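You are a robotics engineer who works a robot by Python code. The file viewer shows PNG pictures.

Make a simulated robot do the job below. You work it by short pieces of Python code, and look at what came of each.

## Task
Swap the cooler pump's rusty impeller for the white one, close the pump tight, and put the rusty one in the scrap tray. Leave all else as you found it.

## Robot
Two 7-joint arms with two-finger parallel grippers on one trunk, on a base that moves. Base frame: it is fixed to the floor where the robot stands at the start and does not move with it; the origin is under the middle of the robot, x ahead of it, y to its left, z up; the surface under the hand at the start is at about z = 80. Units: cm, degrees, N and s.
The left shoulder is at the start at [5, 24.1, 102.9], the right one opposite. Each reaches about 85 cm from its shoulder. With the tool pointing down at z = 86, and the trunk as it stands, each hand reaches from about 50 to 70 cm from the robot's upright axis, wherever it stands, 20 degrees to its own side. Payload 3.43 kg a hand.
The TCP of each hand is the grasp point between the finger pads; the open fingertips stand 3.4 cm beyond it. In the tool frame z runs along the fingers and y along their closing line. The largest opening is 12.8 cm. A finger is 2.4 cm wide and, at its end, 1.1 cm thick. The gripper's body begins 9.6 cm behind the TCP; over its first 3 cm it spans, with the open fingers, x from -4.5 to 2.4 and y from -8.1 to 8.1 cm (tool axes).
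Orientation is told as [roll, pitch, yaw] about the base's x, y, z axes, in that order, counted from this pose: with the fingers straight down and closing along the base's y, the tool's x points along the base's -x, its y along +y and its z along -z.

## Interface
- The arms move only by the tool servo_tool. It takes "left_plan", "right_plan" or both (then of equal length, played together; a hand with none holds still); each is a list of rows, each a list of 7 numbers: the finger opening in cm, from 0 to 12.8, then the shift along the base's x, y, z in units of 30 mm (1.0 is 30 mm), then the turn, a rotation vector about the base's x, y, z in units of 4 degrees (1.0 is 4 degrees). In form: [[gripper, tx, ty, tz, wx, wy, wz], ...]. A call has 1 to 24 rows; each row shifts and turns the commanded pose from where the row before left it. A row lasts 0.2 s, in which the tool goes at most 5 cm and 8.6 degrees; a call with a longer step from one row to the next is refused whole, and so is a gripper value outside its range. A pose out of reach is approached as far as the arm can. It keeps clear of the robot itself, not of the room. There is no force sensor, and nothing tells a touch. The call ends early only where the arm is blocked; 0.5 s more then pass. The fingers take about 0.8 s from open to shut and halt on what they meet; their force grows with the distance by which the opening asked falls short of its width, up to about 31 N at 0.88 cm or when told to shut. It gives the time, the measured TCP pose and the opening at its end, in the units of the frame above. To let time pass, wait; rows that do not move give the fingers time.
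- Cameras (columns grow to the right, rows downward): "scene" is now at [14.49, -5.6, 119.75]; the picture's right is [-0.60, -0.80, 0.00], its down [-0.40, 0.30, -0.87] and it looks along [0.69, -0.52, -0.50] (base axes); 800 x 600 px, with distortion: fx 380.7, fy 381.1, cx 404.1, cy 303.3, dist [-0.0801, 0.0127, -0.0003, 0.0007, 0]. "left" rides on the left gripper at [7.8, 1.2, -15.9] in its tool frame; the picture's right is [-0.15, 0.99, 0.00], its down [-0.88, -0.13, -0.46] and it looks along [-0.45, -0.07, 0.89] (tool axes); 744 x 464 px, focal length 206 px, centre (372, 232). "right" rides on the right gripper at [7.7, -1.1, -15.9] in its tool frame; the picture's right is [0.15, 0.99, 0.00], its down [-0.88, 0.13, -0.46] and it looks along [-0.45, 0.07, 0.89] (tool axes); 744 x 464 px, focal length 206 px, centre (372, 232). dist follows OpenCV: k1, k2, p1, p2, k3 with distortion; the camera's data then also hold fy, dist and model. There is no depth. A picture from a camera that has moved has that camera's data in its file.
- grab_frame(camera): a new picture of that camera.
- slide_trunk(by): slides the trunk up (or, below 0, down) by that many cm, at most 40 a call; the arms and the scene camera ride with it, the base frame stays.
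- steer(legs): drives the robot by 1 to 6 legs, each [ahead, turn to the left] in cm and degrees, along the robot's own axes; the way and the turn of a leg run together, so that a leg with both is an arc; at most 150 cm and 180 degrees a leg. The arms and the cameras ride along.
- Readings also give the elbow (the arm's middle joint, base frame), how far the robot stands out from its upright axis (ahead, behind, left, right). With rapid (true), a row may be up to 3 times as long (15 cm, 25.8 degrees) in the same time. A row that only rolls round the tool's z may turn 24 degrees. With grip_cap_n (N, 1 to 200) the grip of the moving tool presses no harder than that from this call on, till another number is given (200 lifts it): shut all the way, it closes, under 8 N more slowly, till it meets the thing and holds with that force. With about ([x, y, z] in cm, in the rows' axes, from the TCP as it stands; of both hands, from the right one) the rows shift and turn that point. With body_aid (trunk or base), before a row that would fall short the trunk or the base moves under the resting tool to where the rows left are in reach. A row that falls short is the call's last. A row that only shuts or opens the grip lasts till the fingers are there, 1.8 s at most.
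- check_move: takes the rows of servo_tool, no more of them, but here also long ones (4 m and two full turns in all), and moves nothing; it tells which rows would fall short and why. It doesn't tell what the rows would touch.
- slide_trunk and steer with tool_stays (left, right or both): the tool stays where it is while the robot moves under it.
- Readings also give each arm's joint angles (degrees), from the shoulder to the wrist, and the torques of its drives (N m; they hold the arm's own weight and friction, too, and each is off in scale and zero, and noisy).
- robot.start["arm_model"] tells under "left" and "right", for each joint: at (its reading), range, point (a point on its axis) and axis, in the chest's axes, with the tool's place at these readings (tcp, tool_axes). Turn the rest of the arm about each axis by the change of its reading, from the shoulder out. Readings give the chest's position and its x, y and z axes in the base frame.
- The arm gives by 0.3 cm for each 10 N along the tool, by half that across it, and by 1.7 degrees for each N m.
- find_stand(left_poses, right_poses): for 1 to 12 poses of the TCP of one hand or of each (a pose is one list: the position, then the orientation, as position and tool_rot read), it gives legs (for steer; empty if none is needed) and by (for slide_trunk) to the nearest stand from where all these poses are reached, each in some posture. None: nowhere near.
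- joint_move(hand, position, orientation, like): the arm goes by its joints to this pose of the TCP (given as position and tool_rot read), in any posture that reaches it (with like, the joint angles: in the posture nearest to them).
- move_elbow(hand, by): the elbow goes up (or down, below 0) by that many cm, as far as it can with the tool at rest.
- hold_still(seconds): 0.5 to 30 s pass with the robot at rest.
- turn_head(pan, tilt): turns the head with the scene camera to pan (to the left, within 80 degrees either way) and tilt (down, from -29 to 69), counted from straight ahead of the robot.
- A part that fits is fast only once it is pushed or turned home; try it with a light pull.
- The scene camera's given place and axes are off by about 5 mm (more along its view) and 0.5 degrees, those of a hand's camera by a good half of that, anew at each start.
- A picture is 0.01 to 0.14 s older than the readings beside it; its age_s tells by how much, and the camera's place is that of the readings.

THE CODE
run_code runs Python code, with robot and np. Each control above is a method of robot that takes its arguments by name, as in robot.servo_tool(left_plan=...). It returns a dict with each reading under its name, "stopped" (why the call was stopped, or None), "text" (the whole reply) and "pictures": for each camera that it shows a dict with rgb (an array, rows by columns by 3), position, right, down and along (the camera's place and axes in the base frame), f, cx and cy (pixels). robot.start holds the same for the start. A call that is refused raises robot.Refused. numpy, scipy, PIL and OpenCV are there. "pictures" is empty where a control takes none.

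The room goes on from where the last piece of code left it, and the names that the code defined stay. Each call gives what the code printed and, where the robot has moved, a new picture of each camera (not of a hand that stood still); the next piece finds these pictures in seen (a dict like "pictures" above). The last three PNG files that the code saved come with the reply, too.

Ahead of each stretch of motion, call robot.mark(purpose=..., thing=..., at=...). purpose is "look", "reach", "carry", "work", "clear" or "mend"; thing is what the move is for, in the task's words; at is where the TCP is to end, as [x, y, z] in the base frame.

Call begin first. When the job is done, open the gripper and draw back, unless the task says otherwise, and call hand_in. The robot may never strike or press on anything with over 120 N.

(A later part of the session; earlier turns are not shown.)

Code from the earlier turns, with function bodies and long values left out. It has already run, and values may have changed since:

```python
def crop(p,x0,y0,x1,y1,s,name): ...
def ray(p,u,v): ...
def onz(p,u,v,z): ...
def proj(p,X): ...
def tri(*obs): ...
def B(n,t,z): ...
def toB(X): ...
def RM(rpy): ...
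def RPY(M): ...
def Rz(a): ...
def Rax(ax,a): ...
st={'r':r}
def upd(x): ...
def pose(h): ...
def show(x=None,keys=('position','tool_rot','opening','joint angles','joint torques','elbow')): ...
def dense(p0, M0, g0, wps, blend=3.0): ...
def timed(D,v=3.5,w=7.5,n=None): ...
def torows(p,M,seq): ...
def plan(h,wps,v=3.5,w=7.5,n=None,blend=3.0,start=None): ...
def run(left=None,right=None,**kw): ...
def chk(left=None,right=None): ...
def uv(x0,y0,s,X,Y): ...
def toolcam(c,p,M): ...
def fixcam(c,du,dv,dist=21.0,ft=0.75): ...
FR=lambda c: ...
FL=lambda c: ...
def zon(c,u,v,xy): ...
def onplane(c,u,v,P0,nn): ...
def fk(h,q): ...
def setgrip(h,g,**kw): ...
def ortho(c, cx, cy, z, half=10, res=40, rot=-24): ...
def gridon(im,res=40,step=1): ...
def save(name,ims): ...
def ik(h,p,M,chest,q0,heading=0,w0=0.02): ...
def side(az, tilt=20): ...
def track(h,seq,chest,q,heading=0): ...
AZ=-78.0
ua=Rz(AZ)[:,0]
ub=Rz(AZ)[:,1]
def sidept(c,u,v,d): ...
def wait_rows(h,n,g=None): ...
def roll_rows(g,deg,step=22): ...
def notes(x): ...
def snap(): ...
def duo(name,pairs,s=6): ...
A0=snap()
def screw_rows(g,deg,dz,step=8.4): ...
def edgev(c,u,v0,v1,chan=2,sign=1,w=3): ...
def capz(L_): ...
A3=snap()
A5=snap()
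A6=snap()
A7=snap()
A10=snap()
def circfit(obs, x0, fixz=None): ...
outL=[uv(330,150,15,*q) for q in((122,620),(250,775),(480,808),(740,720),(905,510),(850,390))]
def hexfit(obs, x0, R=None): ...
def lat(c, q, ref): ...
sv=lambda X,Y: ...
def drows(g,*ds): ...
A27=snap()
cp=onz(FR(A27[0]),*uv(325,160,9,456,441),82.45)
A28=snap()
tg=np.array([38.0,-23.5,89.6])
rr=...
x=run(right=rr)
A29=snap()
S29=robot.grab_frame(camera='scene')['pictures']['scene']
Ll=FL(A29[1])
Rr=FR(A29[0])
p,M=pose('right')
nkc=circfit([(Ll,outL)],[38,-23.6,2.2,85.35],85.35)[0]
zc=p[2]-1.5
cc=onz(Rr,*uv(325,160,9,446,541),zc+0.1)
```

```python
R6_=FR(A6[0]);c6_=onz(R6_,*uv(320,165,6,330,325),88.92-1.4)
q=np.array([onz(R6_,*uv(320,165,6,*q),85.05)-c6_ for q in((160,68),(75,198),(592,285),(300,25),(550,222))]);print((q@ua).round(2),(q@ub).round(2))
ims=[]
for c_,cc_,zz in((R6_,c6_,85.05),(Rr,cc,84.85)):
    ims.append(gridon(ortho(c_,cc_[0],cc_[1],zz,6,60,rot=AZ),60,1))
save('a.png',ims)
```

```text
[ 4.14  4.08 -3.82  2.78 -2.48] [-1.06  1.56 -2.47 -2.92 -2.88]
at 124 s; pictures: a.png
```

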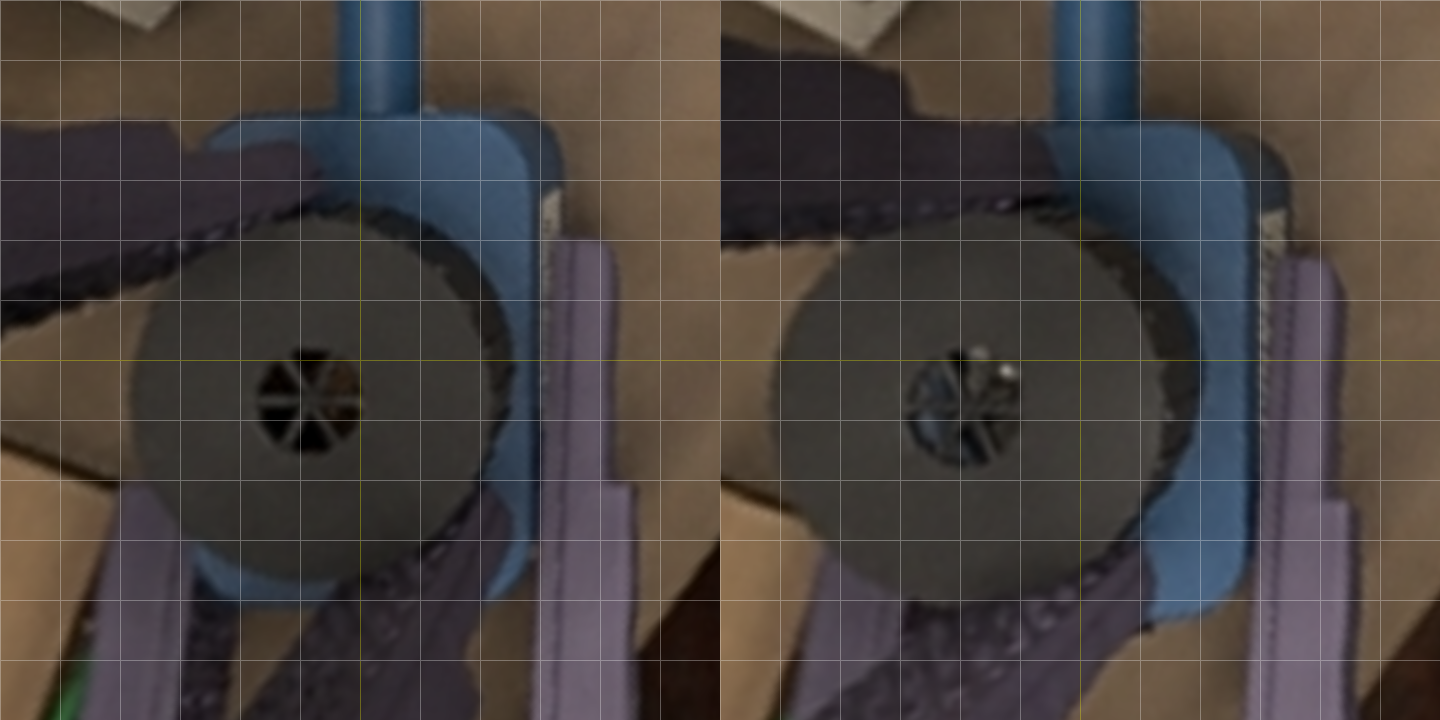

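```python
robot.mark(purpose="carry",thing="pump's cap (onto the neck)",at=[37.9,-23.25,88.8])
x=run(right=drows(0,(-0.04,0.2,-0.35),(0,0,-0.5),(0,0,-0.45),(0,0,-0.35),(0,0,-0.3)));show()
A30=snap();duo('a.png',[A6,A30]);print([edgev(a[1],346,196,218,2,1,2) for a in(A0,A3,A5,A6,A30)])
```

```text
t 125.1 stopped None | base [0.04, 0.18, 0.0] chest [0.12, -0.02, 112.57]
  left position=[37.76, -21.46, 82.8] tool_rot=[-0.5, 69.8, 101.5] opening=5.78 joint angles=[21.1, 4.7, -55.4, 99.3, 47.6, -41.2, 152.4] joint torques=[8.77, -7.89, 3.2, 8.87, 1.08, 1.69, 0.25] elbow=[17.27, 25.23, 83.98] B [43.22 -4.25 82.8 ]
  right position=[37.81, -23.25, 89.24] tool_rot=[-0.1, -0.1, 25.8] opening=5.18 joint angles=[82.4, 57.9, -80.6, 122.8, -92.0, 94.6, -141.4] joint torques=[6.49, 0.41, 2.94, -0.92, -0.42, -0.4, 0.12] elbow=[23.46, -49.22, 110.5] B [44.   -5.86 89.24]
[210.61788833235047, 208.96561213915882, 208.16606989752523, 207.0751438748284, 207.02789090929747]
at 125 s; pictures: scene, right, a.png
```

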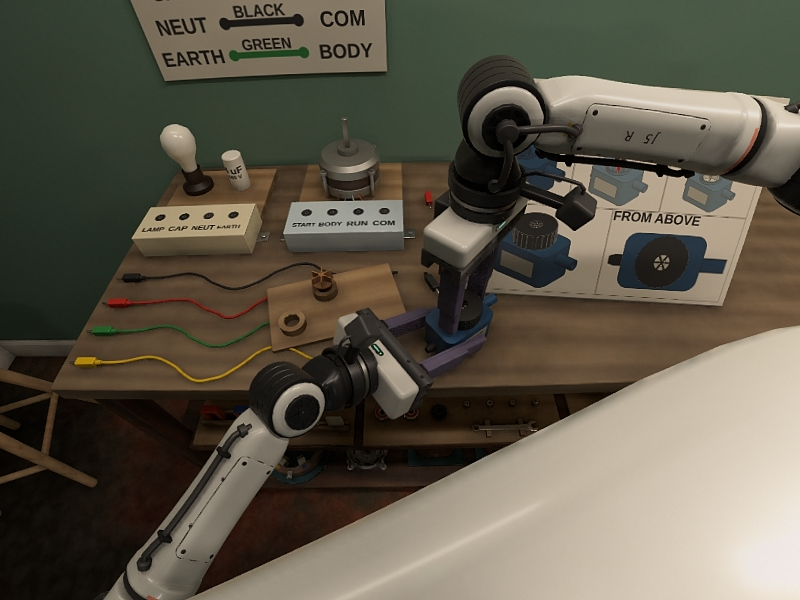

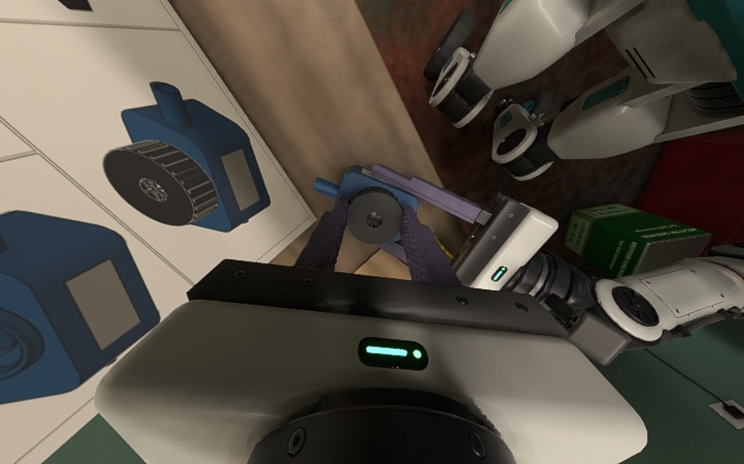

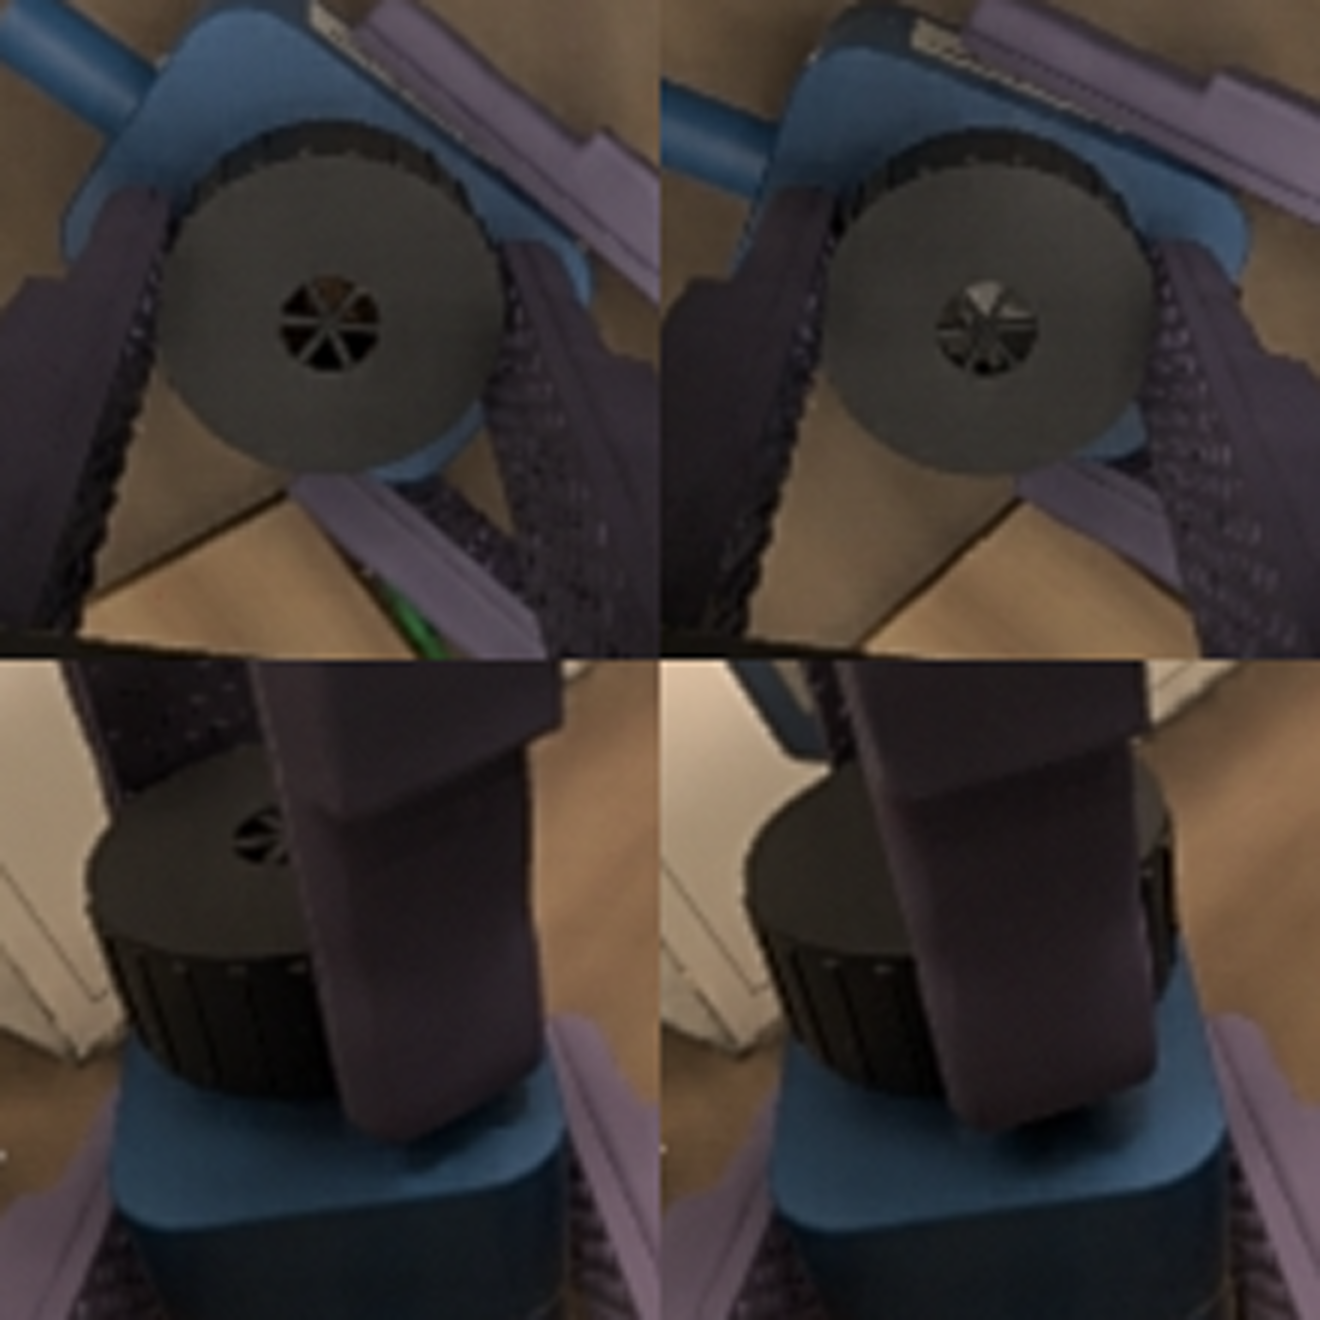

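```python
robot.mark(purpose="work",thing="pump's cap (screw on)",at=[37.9,-23.3,88.9])
x=run(right=screw_rows(0,-150,0.05,step=13));show();notes(x)
A31=snap();duo('a.png',[A30,A31]);print([edgev(a[1],u,196,218,2,1,2) for u in(346,362) for a in(A0,A31)])
```

```text
t 128.1 stopped None | base [0.04, 0.18, 0.0] chest [0.16, -0.02, 112.5]
  left position=[37.62, -21.41, 82.75] tool_rot=[-1.1, 69.8, 101.0] opening=5.78 joint angles=[21.0, 4.5, -55.4, 99.4, 47.1, -41.4, 152.5] joint torques=[9.22, -7.92, 3.86, 8.55, 1.1, 1.94, 0.2] elbow=[17.41, 24.92, 83.92] B [43.08 -4.26 82.75]
  right position=[37.95, -22.98, 89.04] tool_rot=[0.0, 0.1, -123.9] opening=5.18 joint angles=[82.4, 57.7, -80.7, 122.5, -91.9, 94.5, 8.2] joint torques=[5.88, 2.16, 2.35, 0.33, 0.0, 0.59, 0.13] elbow=[23.3, -49.07, 110.44] B [44.02 -5.56 89.04]
["right joints allow a turn about the tool's z of: [160.0, -180.0]"]
[210.61788833235047, 207.87825770940123, 211.992504152146, 208.91464786506722]
at 128 s; pictures: scene, right, a.png
```

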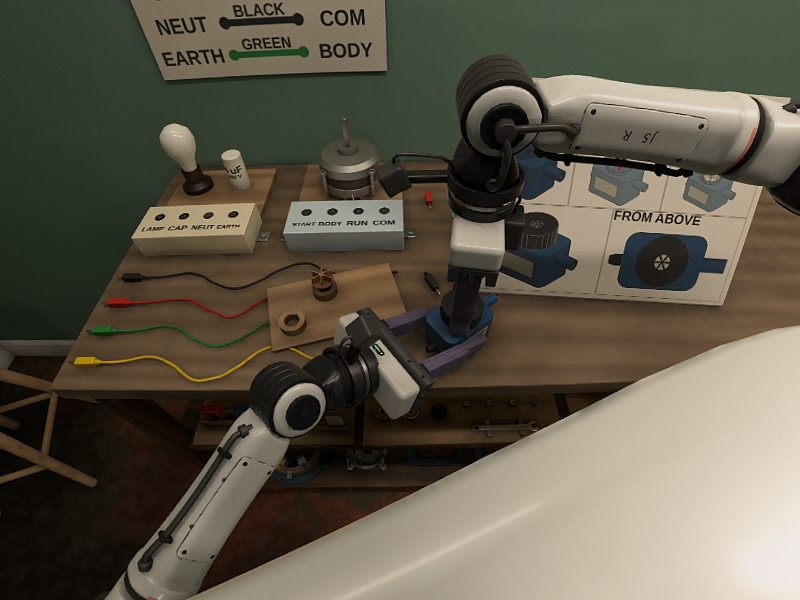

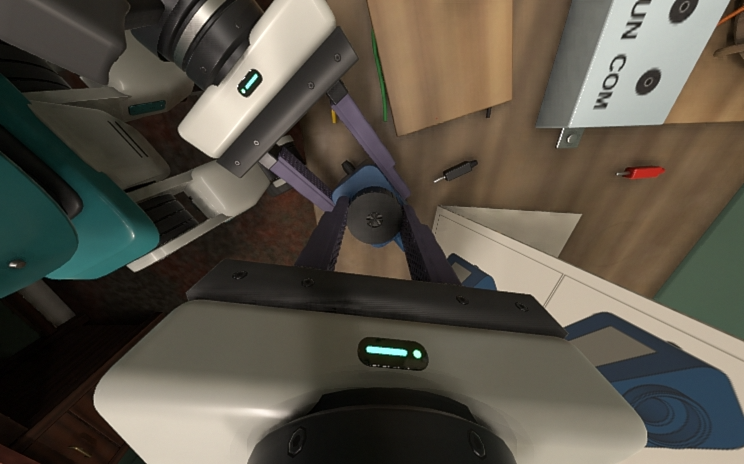

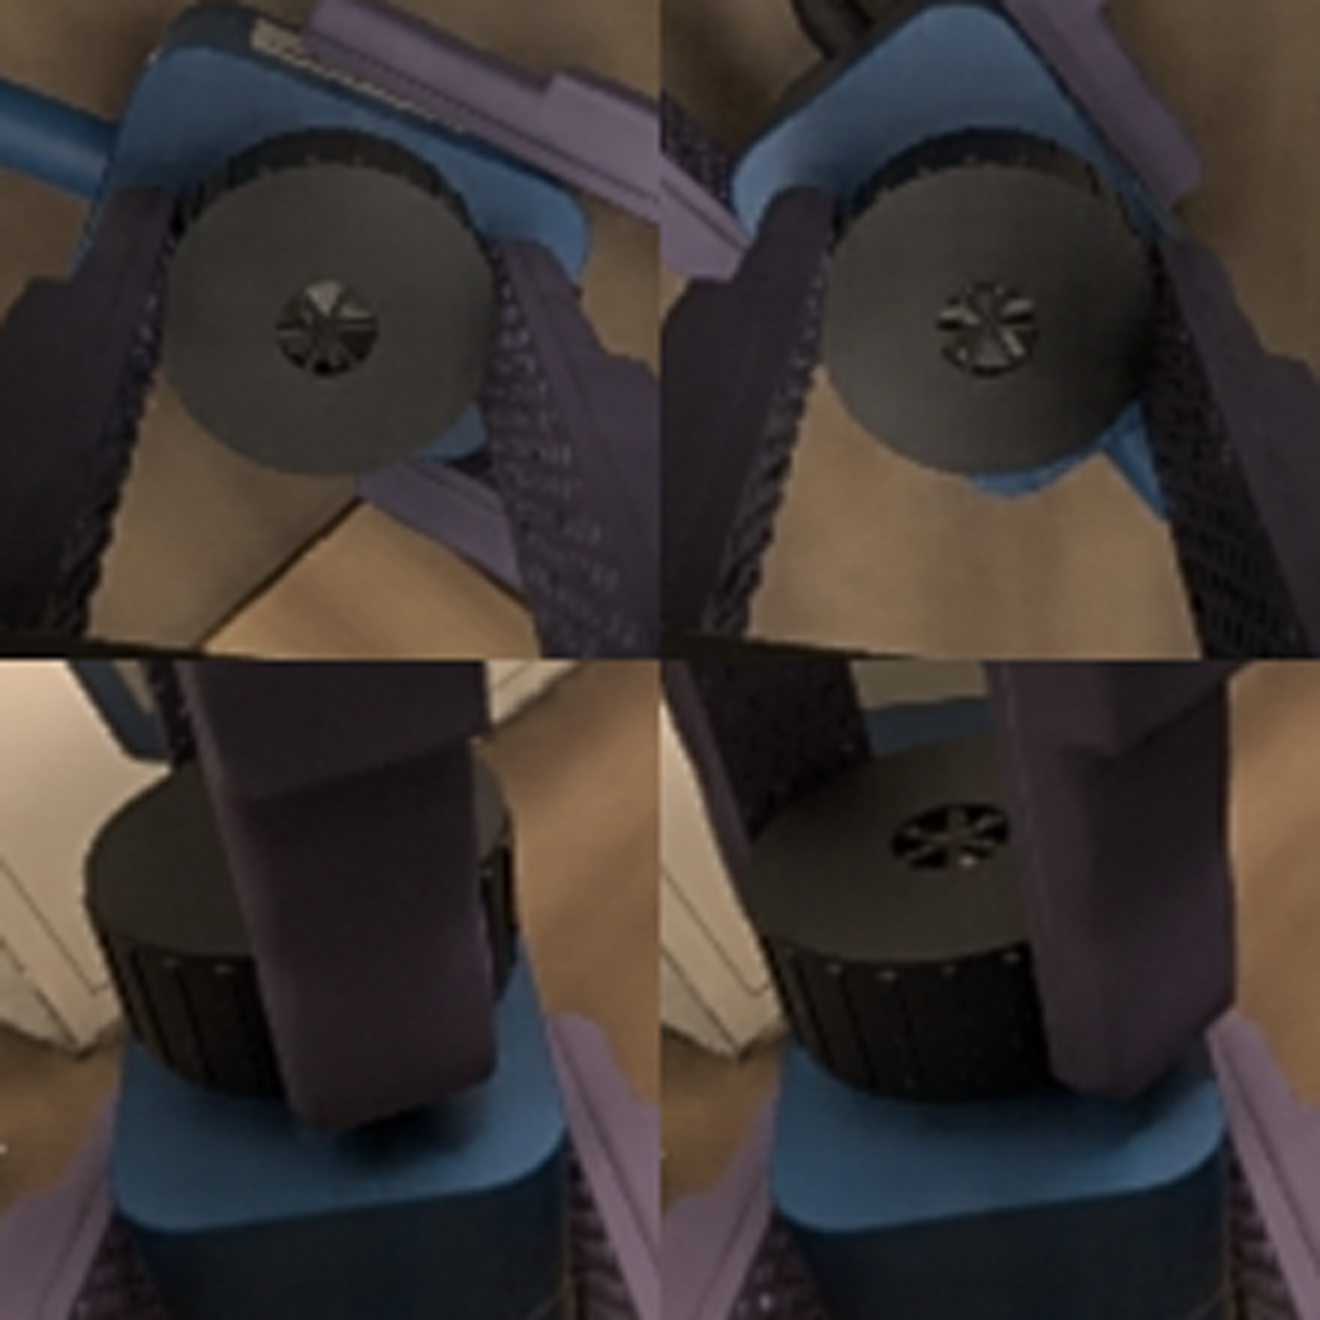

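```python
x=run(right=screw_rows(0,-150,-0.02,step=15));show();notes(x)
A32=snap();print([round(edgev(a[1],u,196,218,2,1,2),2) for u in(346,362) for a in(A0,A32)])
setgrip('right',6.8)
run(right=roll_rows(6.8,315,23));show()
A33=snap();duo('a.png',[A32,A33]);print([round(edgev(a[1],u,196,218,2,1,2),2) for u in(346,352) for a in(A0,A33)])
crop(A33[0],335,180,415,260,12,'b.png')
```

```text
t 130.8 stopped None | base [0.04, 0.18, 0.0] chest [0.15, 0.01, 112.46]
  left position=[37.6, -21.39, 82.74] tool_rot=[-0.7, 69.9, 101.4] opening=5.78 joint angles=[21.2, 4.6, -55.3, 99.4, 47.8, -41.4, 152.3] joint torques=[9.27, -8.24, 3.84, 9.2, 1.18, 2.41, 0.05] elbow=[17.5, 24.8, 84.2] B [43.05 -4.25 82.74]
  right position=[37.87, -23.27, 89.0] tool_rot=[-0.2, 0.0, 85.9] opening=5.18 joint angles=[81.8, 58.1, -80.2, 122.8, -92.3, 94.7, 158.4] joint torques=[7.35, 0.53, 3.37, 0.27, 0.35, -0.28, 0.04] elbow=[22.92, -49.43, 110.14] B [44.06 -5.86 89.  ]
["right joints allow a turn about the tool's z of: [10.0, -330.0]"]
[210.62, 208.71, 211.99, 209.77]
t 134.9 stopped None | base [0.04, 0.18, 0.0] chest [0.3, 0.01, 112.04]
  left position=[37.6, -21.51, 82.76] tool_rot=[0.2, 69.8, 102.2] opening=5.78 joint angles=[21.2, 4.5, -55.1, 99.9, 47.3, -42.1, 153.1] joint torques=[9.34, -7.07, 3.99, 7.66, 0.7, 1.77, -0.01] elbow=[17.52, 24.83, 83.63] B [43.1  -4.36 82.76]
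  right position=[37.85, -23.32, 88.78] tool_rot=[-0.1, -0.2, 41.1] opening=6.85 joint angles=[83.8, 58.3, -82.3, 123.1, -91.6, 93.6, -156.8] joint torques=[9.15, 1.15, 4.93, -0.12, -0.08, -0.01, 0.08] elbow=[22.73, -49.61, 110.48] B [44.06 -5.91 88.78]
[210.62, 208.63, 211.84, 209.87]
at 135 s; pictures: scene, right, a.png, b.png
```

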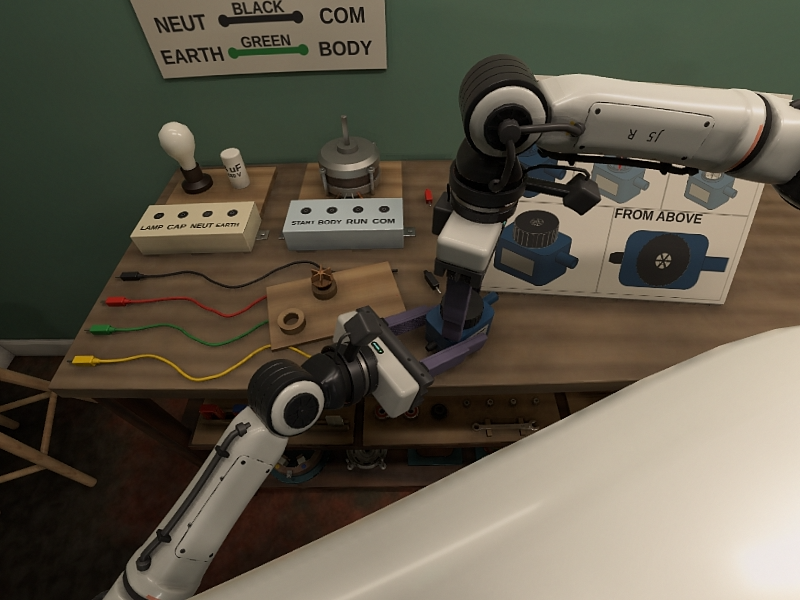

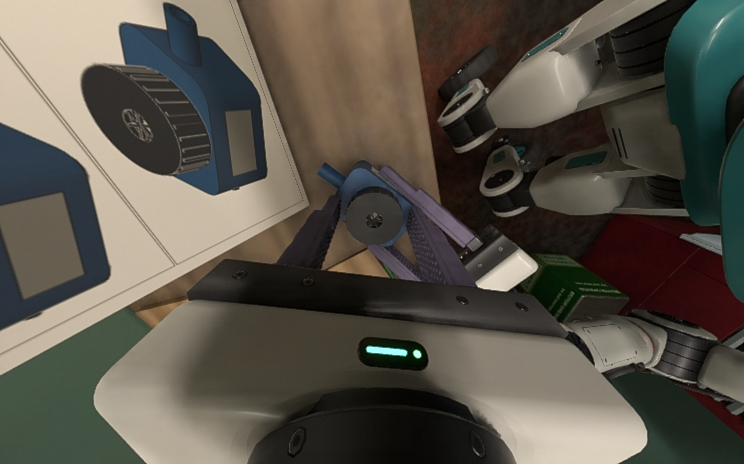

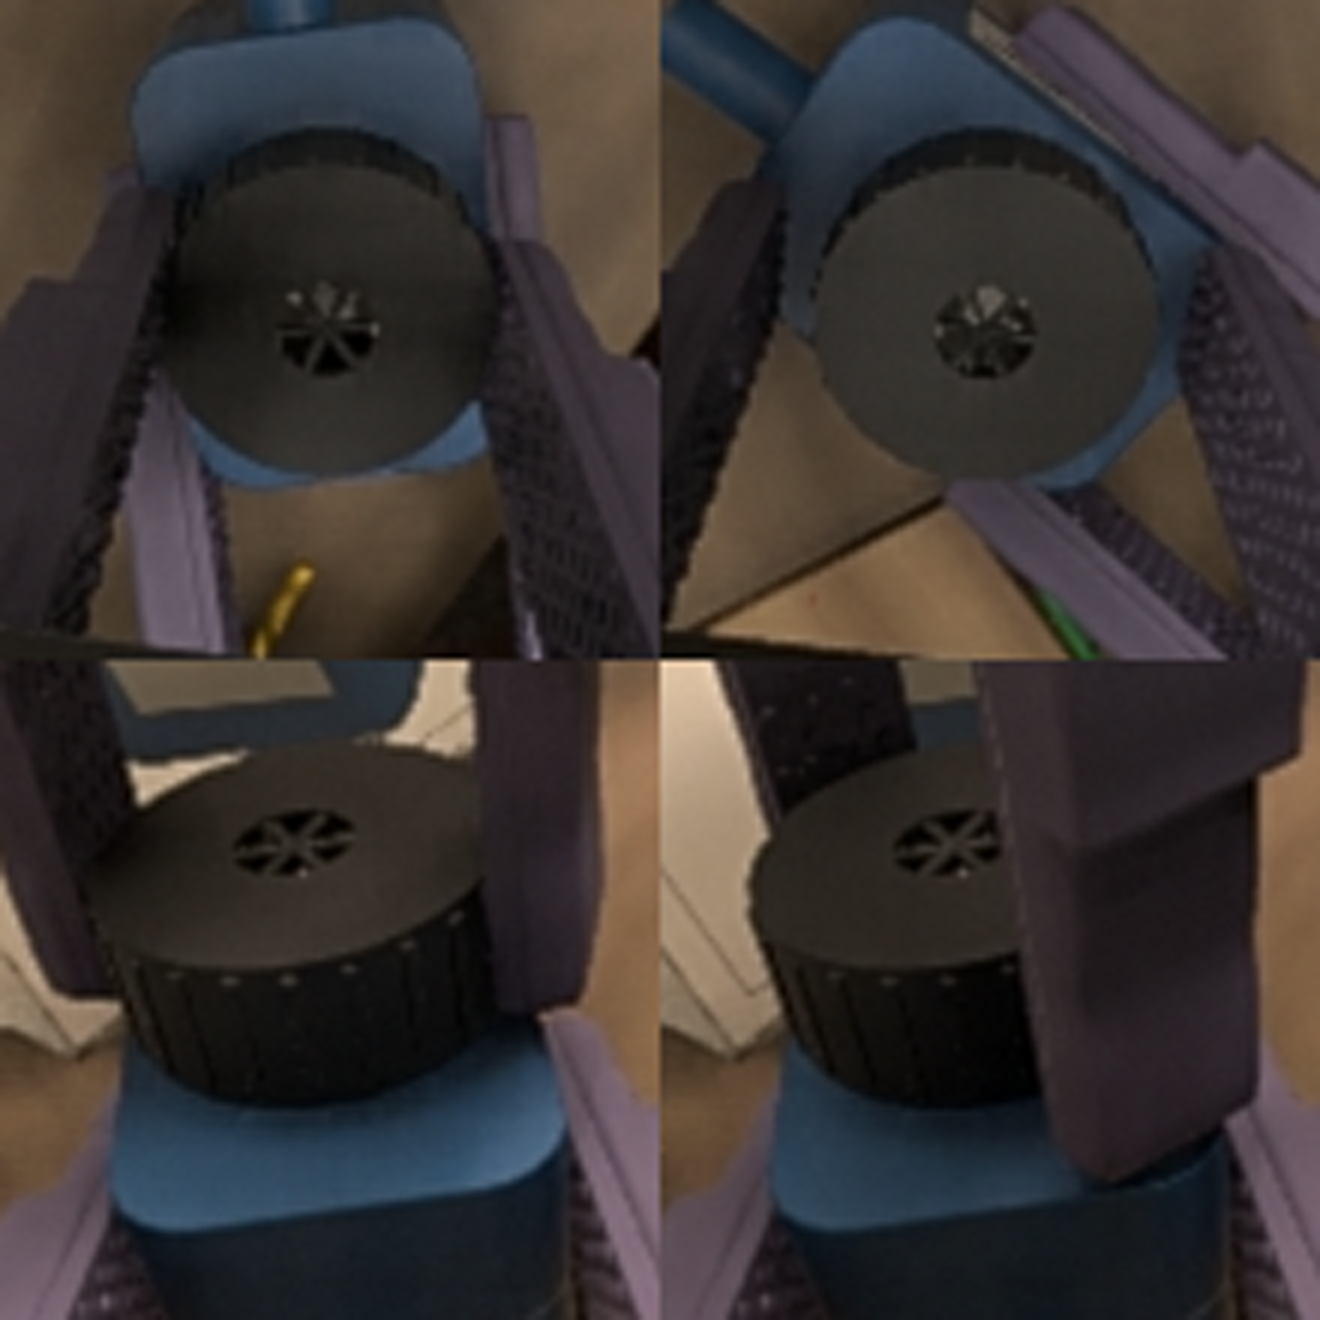

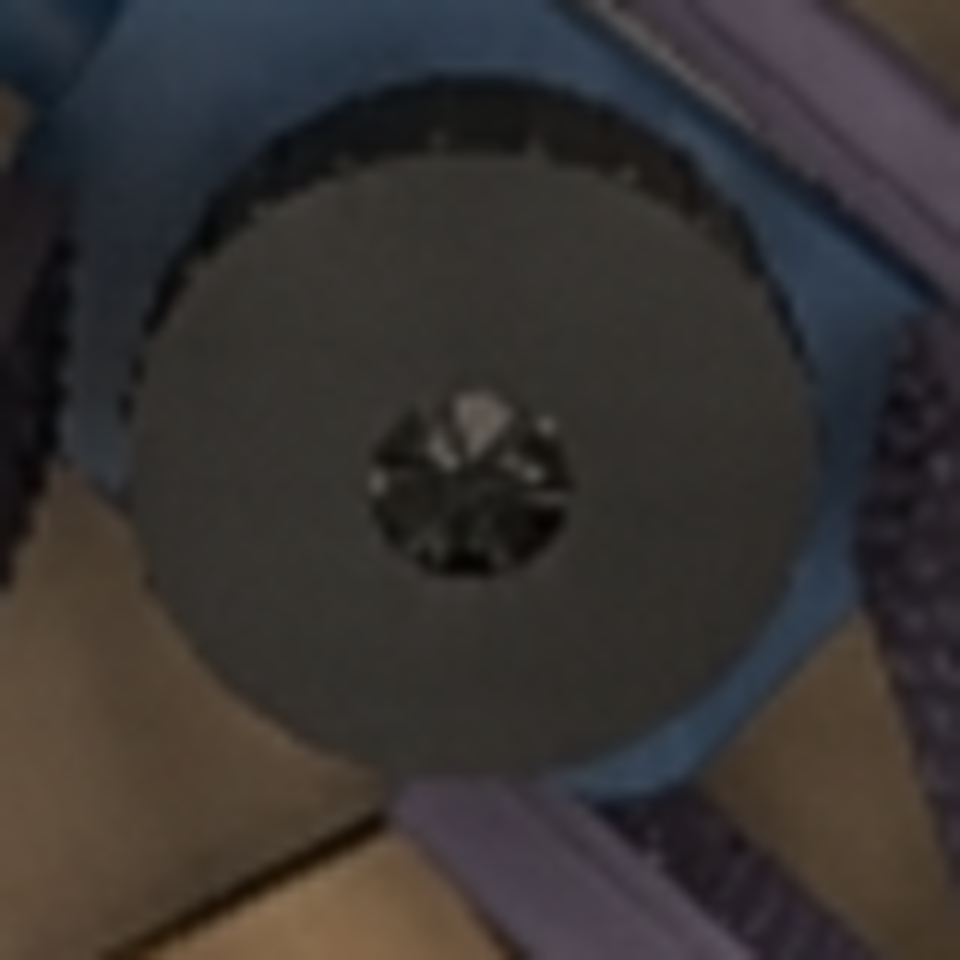

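```python
robot.mark(purpose="work",thing="pump's cap (screw on)",at=[37.92,-23.27,88.6])
run(right=drows(6.2,(0.09,0.08,0)));setgrip('right',0);show()
x=run(right=screw_rows(0,-300,-0.19,step=16));show();notes(x)
A34=snap();duo('a.png',[A0,A34]);print([round(edgev(a[1],u,196,218,2,1,2),2) for u in(346,352,362) for a in(A0,A34)])
```

```text
t 136.8 stopped None | base [0.04, 0.18, 0.0] chest [0.3, 0.0, 112.04]
  left position=[37.61, -21.52, 82.75] tool_rot=[0.3, 69.8, 102.3] opening=5.78 joint angles=[21.3, 4.5, -55.1, 99.8, 47.3, -42.1, 153.2] joint torques=[9.27, -7.24, 3.9, 7.9, 0.71, 1.75, -0.04] elbow=[17.52, 24.83, 83.63] B [43.11 -4.36 82.75]
  right position=[38.14, -23.22, 88.72] tool_rot=[0.1, -0.3, 40.7] opening=5.26 joint angles=[83.7, 58.0, -82.3, 122.6, -91.6, 93.5, -156.5] joint torques=[9.64, 0.83, 5.29, -0.15, -0.11, 0.07, 0.07] elbow=[23.35, -49.48, 110.41] B [44.29 -5.7  88.72]
t 141.3 stopped None | base [0.04, 0.18, 0.0] chest [0.21, -0.01, 112.42]
  left position=[37.58, -21.53, 82.76] tool_rot=[0.0, 69.9, 102.0] opening=5.78 joint angles=[21.1, 4.6, -55.3, 99.4, 47.7, -41.5, 152.5] joint torques=[8.95, -6.9, 3.6, 8.11, 0.71, 1.79, 0.07] elbow=[17.47, 24.93, 83.87] B [43.09 -4.38 82.76]
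  right position=[37.95, -23.23, 88.51] tool_rot=[0.0, -0.3, 100.5] opening=5.26 joint angles=[81.0, 57.9, -80.2, 122.6, -92.7, 94.2, 143.6] joint torques=[9.61, 0.98, 5.21, -0.02, -0.44, -0.05, 0.06] elbow=[23.01, -49.34, 109.97] B [44.12 -5.79 88.51]
["right joints allow a turn about the tool's z of: [30.0, -310.0]"]
[210.62, 210.17, 211.84, 211.32, 211.99, 211.37]
at 141 s; pictures: scene, right, a.png
```

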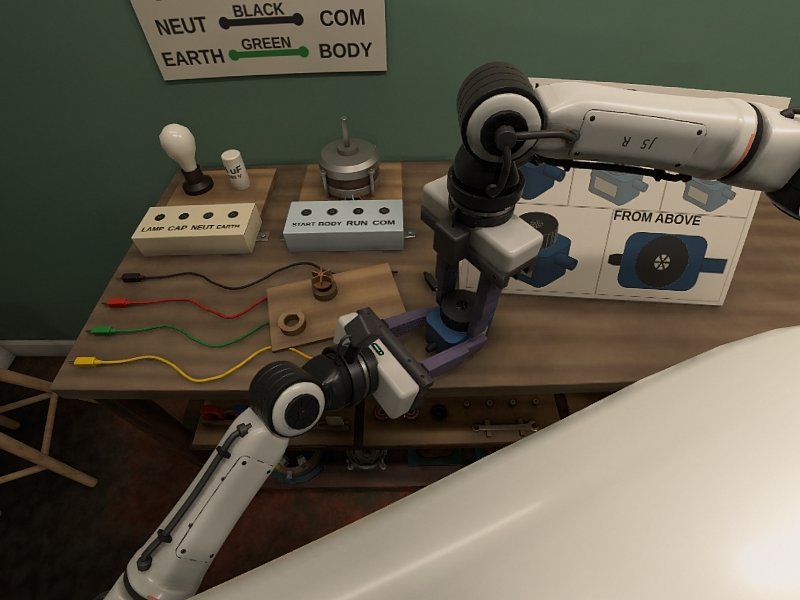

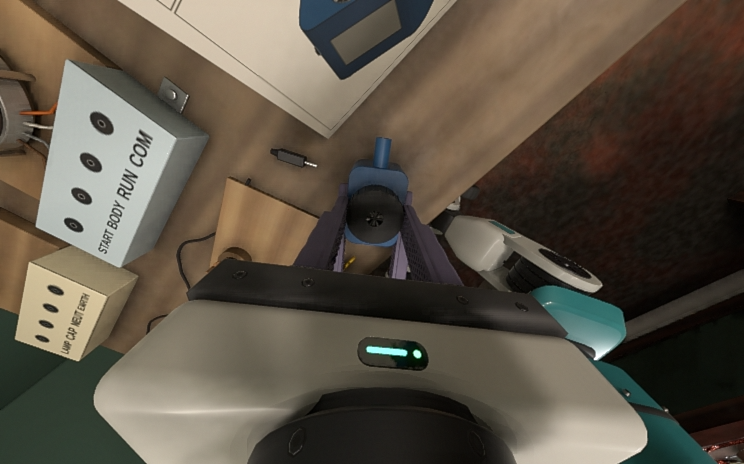

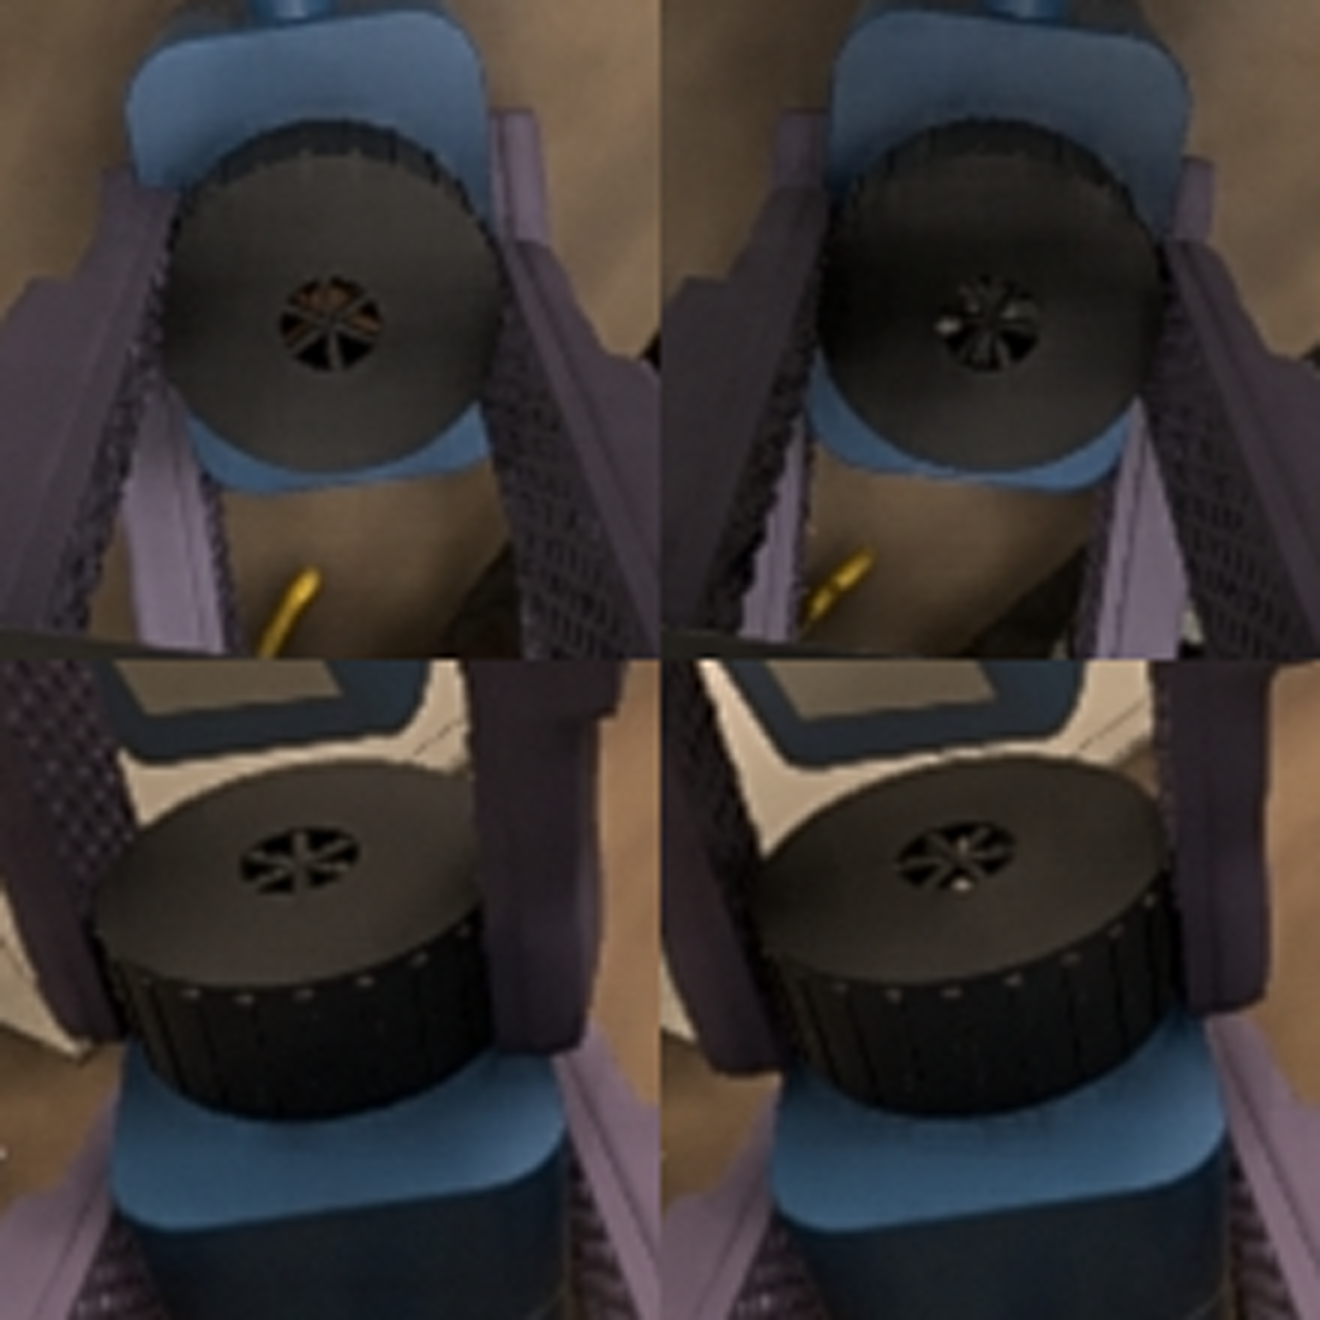

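```python
robot.mark(purpose="work",thing="pump's cap (tighten)",at=[37.95,-23.25,88.45])
setgrip('right',6.8)
run(right=roll_rows(6.8,300,23))
setgrip('right',0);show()
def tq():
    x=st['r'];L_=robot.grab_frame(camera='left')['pictures']['left']
    print('yaw',x['right_tool_rot'][2],'z',x['right_position'][2],'T7',x['right_joint torques'][6],'open',x['right_opening'],'| left rot',x['left_tool_rot'],x['left_opening'],'edge',[round(edgev(L_,u,196,218,2,1,2),2) for u in(346,352)],x['stopped'])
    return x['right_joint torques'][6]
tq()
run(right=screw_rows(0,-70,-0.04,step=14));t=tq()
n=0
while abs(t)<0.3 and n<5:
    run(right=screw_rows(0,-10,-0.005,step=5));t=tq();n+=1
A35=snap();duo('a.png',[A0,A35])
```

```text
t 146.7 stopped None | base [0.04, 0.18, 0.0] chest [0.23, -0.01, 112.43]
  left position=[37.62, -21.53, 82.75] tool_rot=[0.2, 69.7, 102.2] opening=5.78 joint angles=[21.0, 4.5, -55.2, 99.4, 47.5, -41.7, 152.6] joint torques=[8.81, -7.27, 3.93, 8.0, 0.74, 1.74, -0.05] elbow=[17.42, 24.92, 83.83] B [43.12 -4.37 82.75]
  right position=[38.02, -23.2, 88.48] tool_rot=[0.3, -0.1, 40.8] opening=5.29 joint angles=[83.7, 58.2, -83.4, 122.4, -91.9, 92.6, -156.8] joint torques=[9.74, 0.87, 5.23, -0.1, -0.13, 0.15, 0.05] elbow=[23.08, -49.35, 110.66] B [44.17 -5.73 88.48]
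yaw 40.8 z 88.48 T7 0.05 open 5.29 | left rot [0.2, 69.7, 102.2] 5.78 edge [210.17, 211.23] None
yaw -29.0 z 88.47 T7 0.39 open 5.29 | left rot [0.3, 69.6, 101.9] 5.78 edge [196.92, 211.73] None
at 148 s; pictures: scene, right, a.png
```

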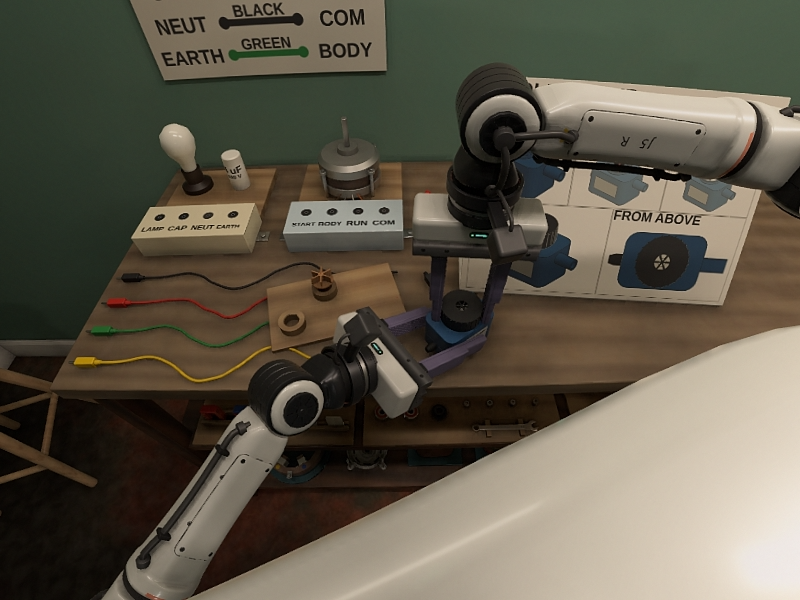

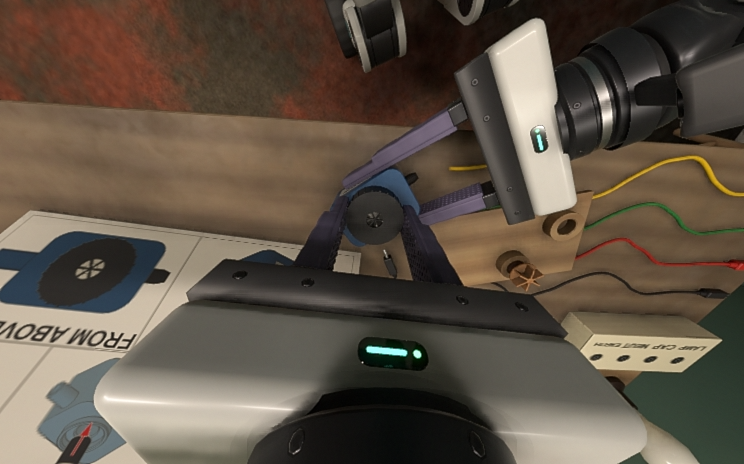

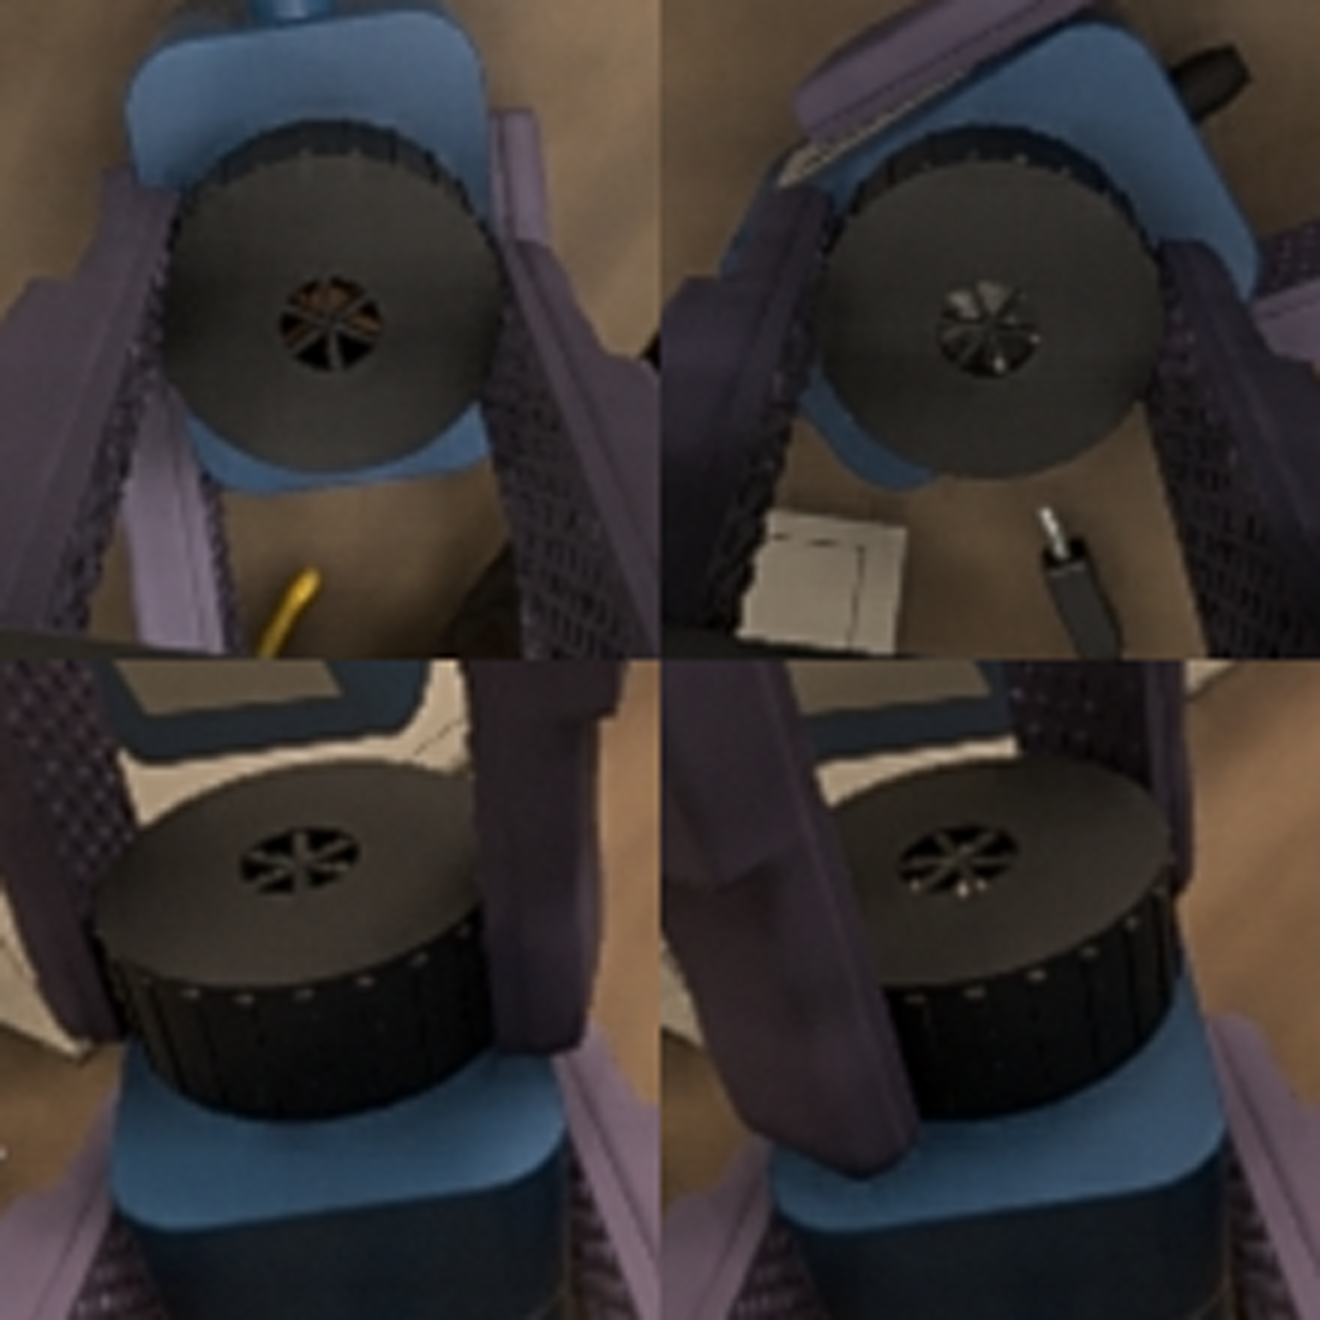

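```python
As=[A0]
for i in range(4):
    x=run(right=screw_rows(0,-7,-0.004,step=7));t=tq();As.append(snap())
    if t>0.95 or x['stopped']: break
crop(np.hstack([a[1]['rgb'][152:182,342:378] for a in As]),0,0,36*len(As),30,8,'a.png')
crop(np.hstack([a[0]['rgb'][204:234,357:393] for a in [A35]+As[1:]]),0,0,36*len(As),30,8,'b.png')
```

```text
yaw -35.7 z 88.48 T7 0.58 open 5.29 | left rot [-0.2, 69.7, 101.5] 5.78 edge [217.96, 211.87] None
yaw -42.5 z 88.49 T7 0.43 open 5.29 | left rot [0.2, 69.5, 101.5] 5.78 edge [210.86, 211.86] None
yaw -49.8 z 88.48 T7 0.38 open 5.29 | left rot [0.3, 69.7, 101.7] 5.8 edge [210.81, 211.92] None
yaw -56.8 z 88.29 T7 0.38 open 5.29 | left rot [0.2, 69.8, 101.7] 5.8 edge [210.81, 212.02] None
at 152 s; pictures: scene, right, a.png, b.png
```

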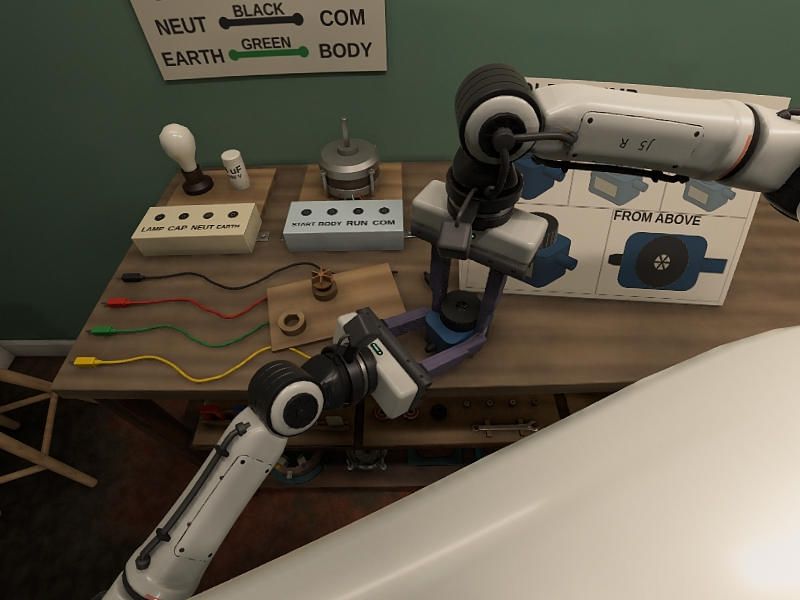

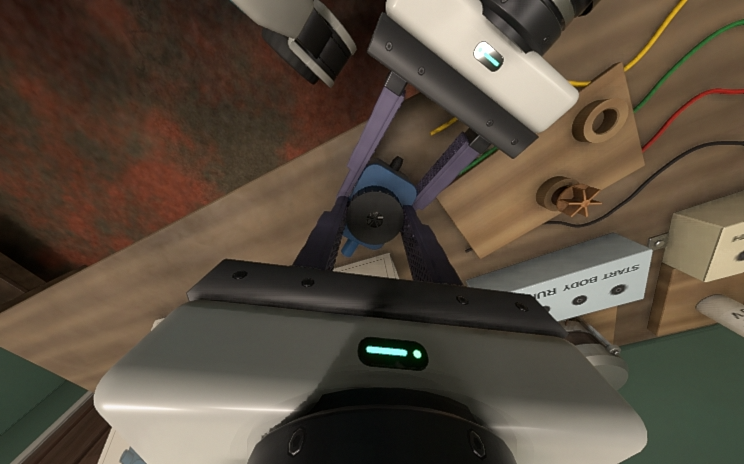

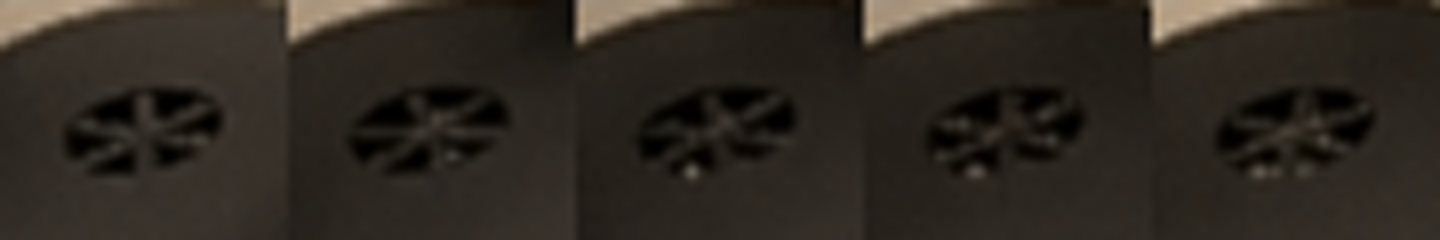

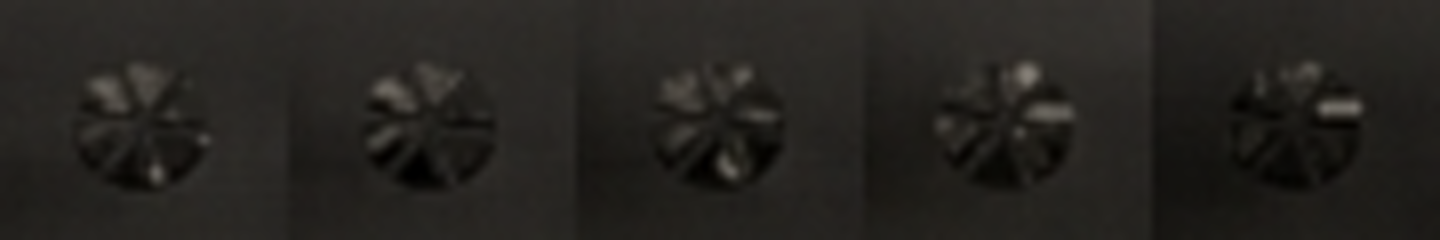

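```python
As2=[As[-1]]
for i in range(3):
    x=run(right=screw_rows(0,-7,-0.004,step=7));t=tq();As2.append(snap())
    if t>0.8 or x['stopped']: break
def spokeview(c_,cen,z):
    im=ortho(c_,cen[0],cen[1],z,1.2,110,rot=AZ).astype(float);return np.clip(im*3.0,0,255).astype(np.uint8)
def lcen(a): 
    return onz(FL(a[1]),360.0,168.3,86.95)
save('a.png',[spokeview(FL(a[1]),lcen(a),86.95) for a in [A0]+As2])
crop(np.hstack([np.clip(a[0]['rgb'][180:255,337:412]*2.0,0,255).astype(np.uint8) for a in As2]),0,0,75*len(As2),75,5,'b.png')
```

```text
yaw -63.4 z 88.31 T7 0.42 open 5.29 | left rot [0.4, 69.8, 101.7] 5.8 edge [210.8, 212.0] None
yaw -70.4 z 88.33 T7 0.24 open 5.29 | left rot [0.4, 69.7, 101.7] 5.8 edge [210.73, 212.0] None
yaw -77.2 z 88.34 T7 0.38 open 5.29 | left rot [0.7, 69.7, 102.0] 5.8 edge [210.76, 212.08] None
at 154 s; pictures: scene, right, a.png, b.png
```

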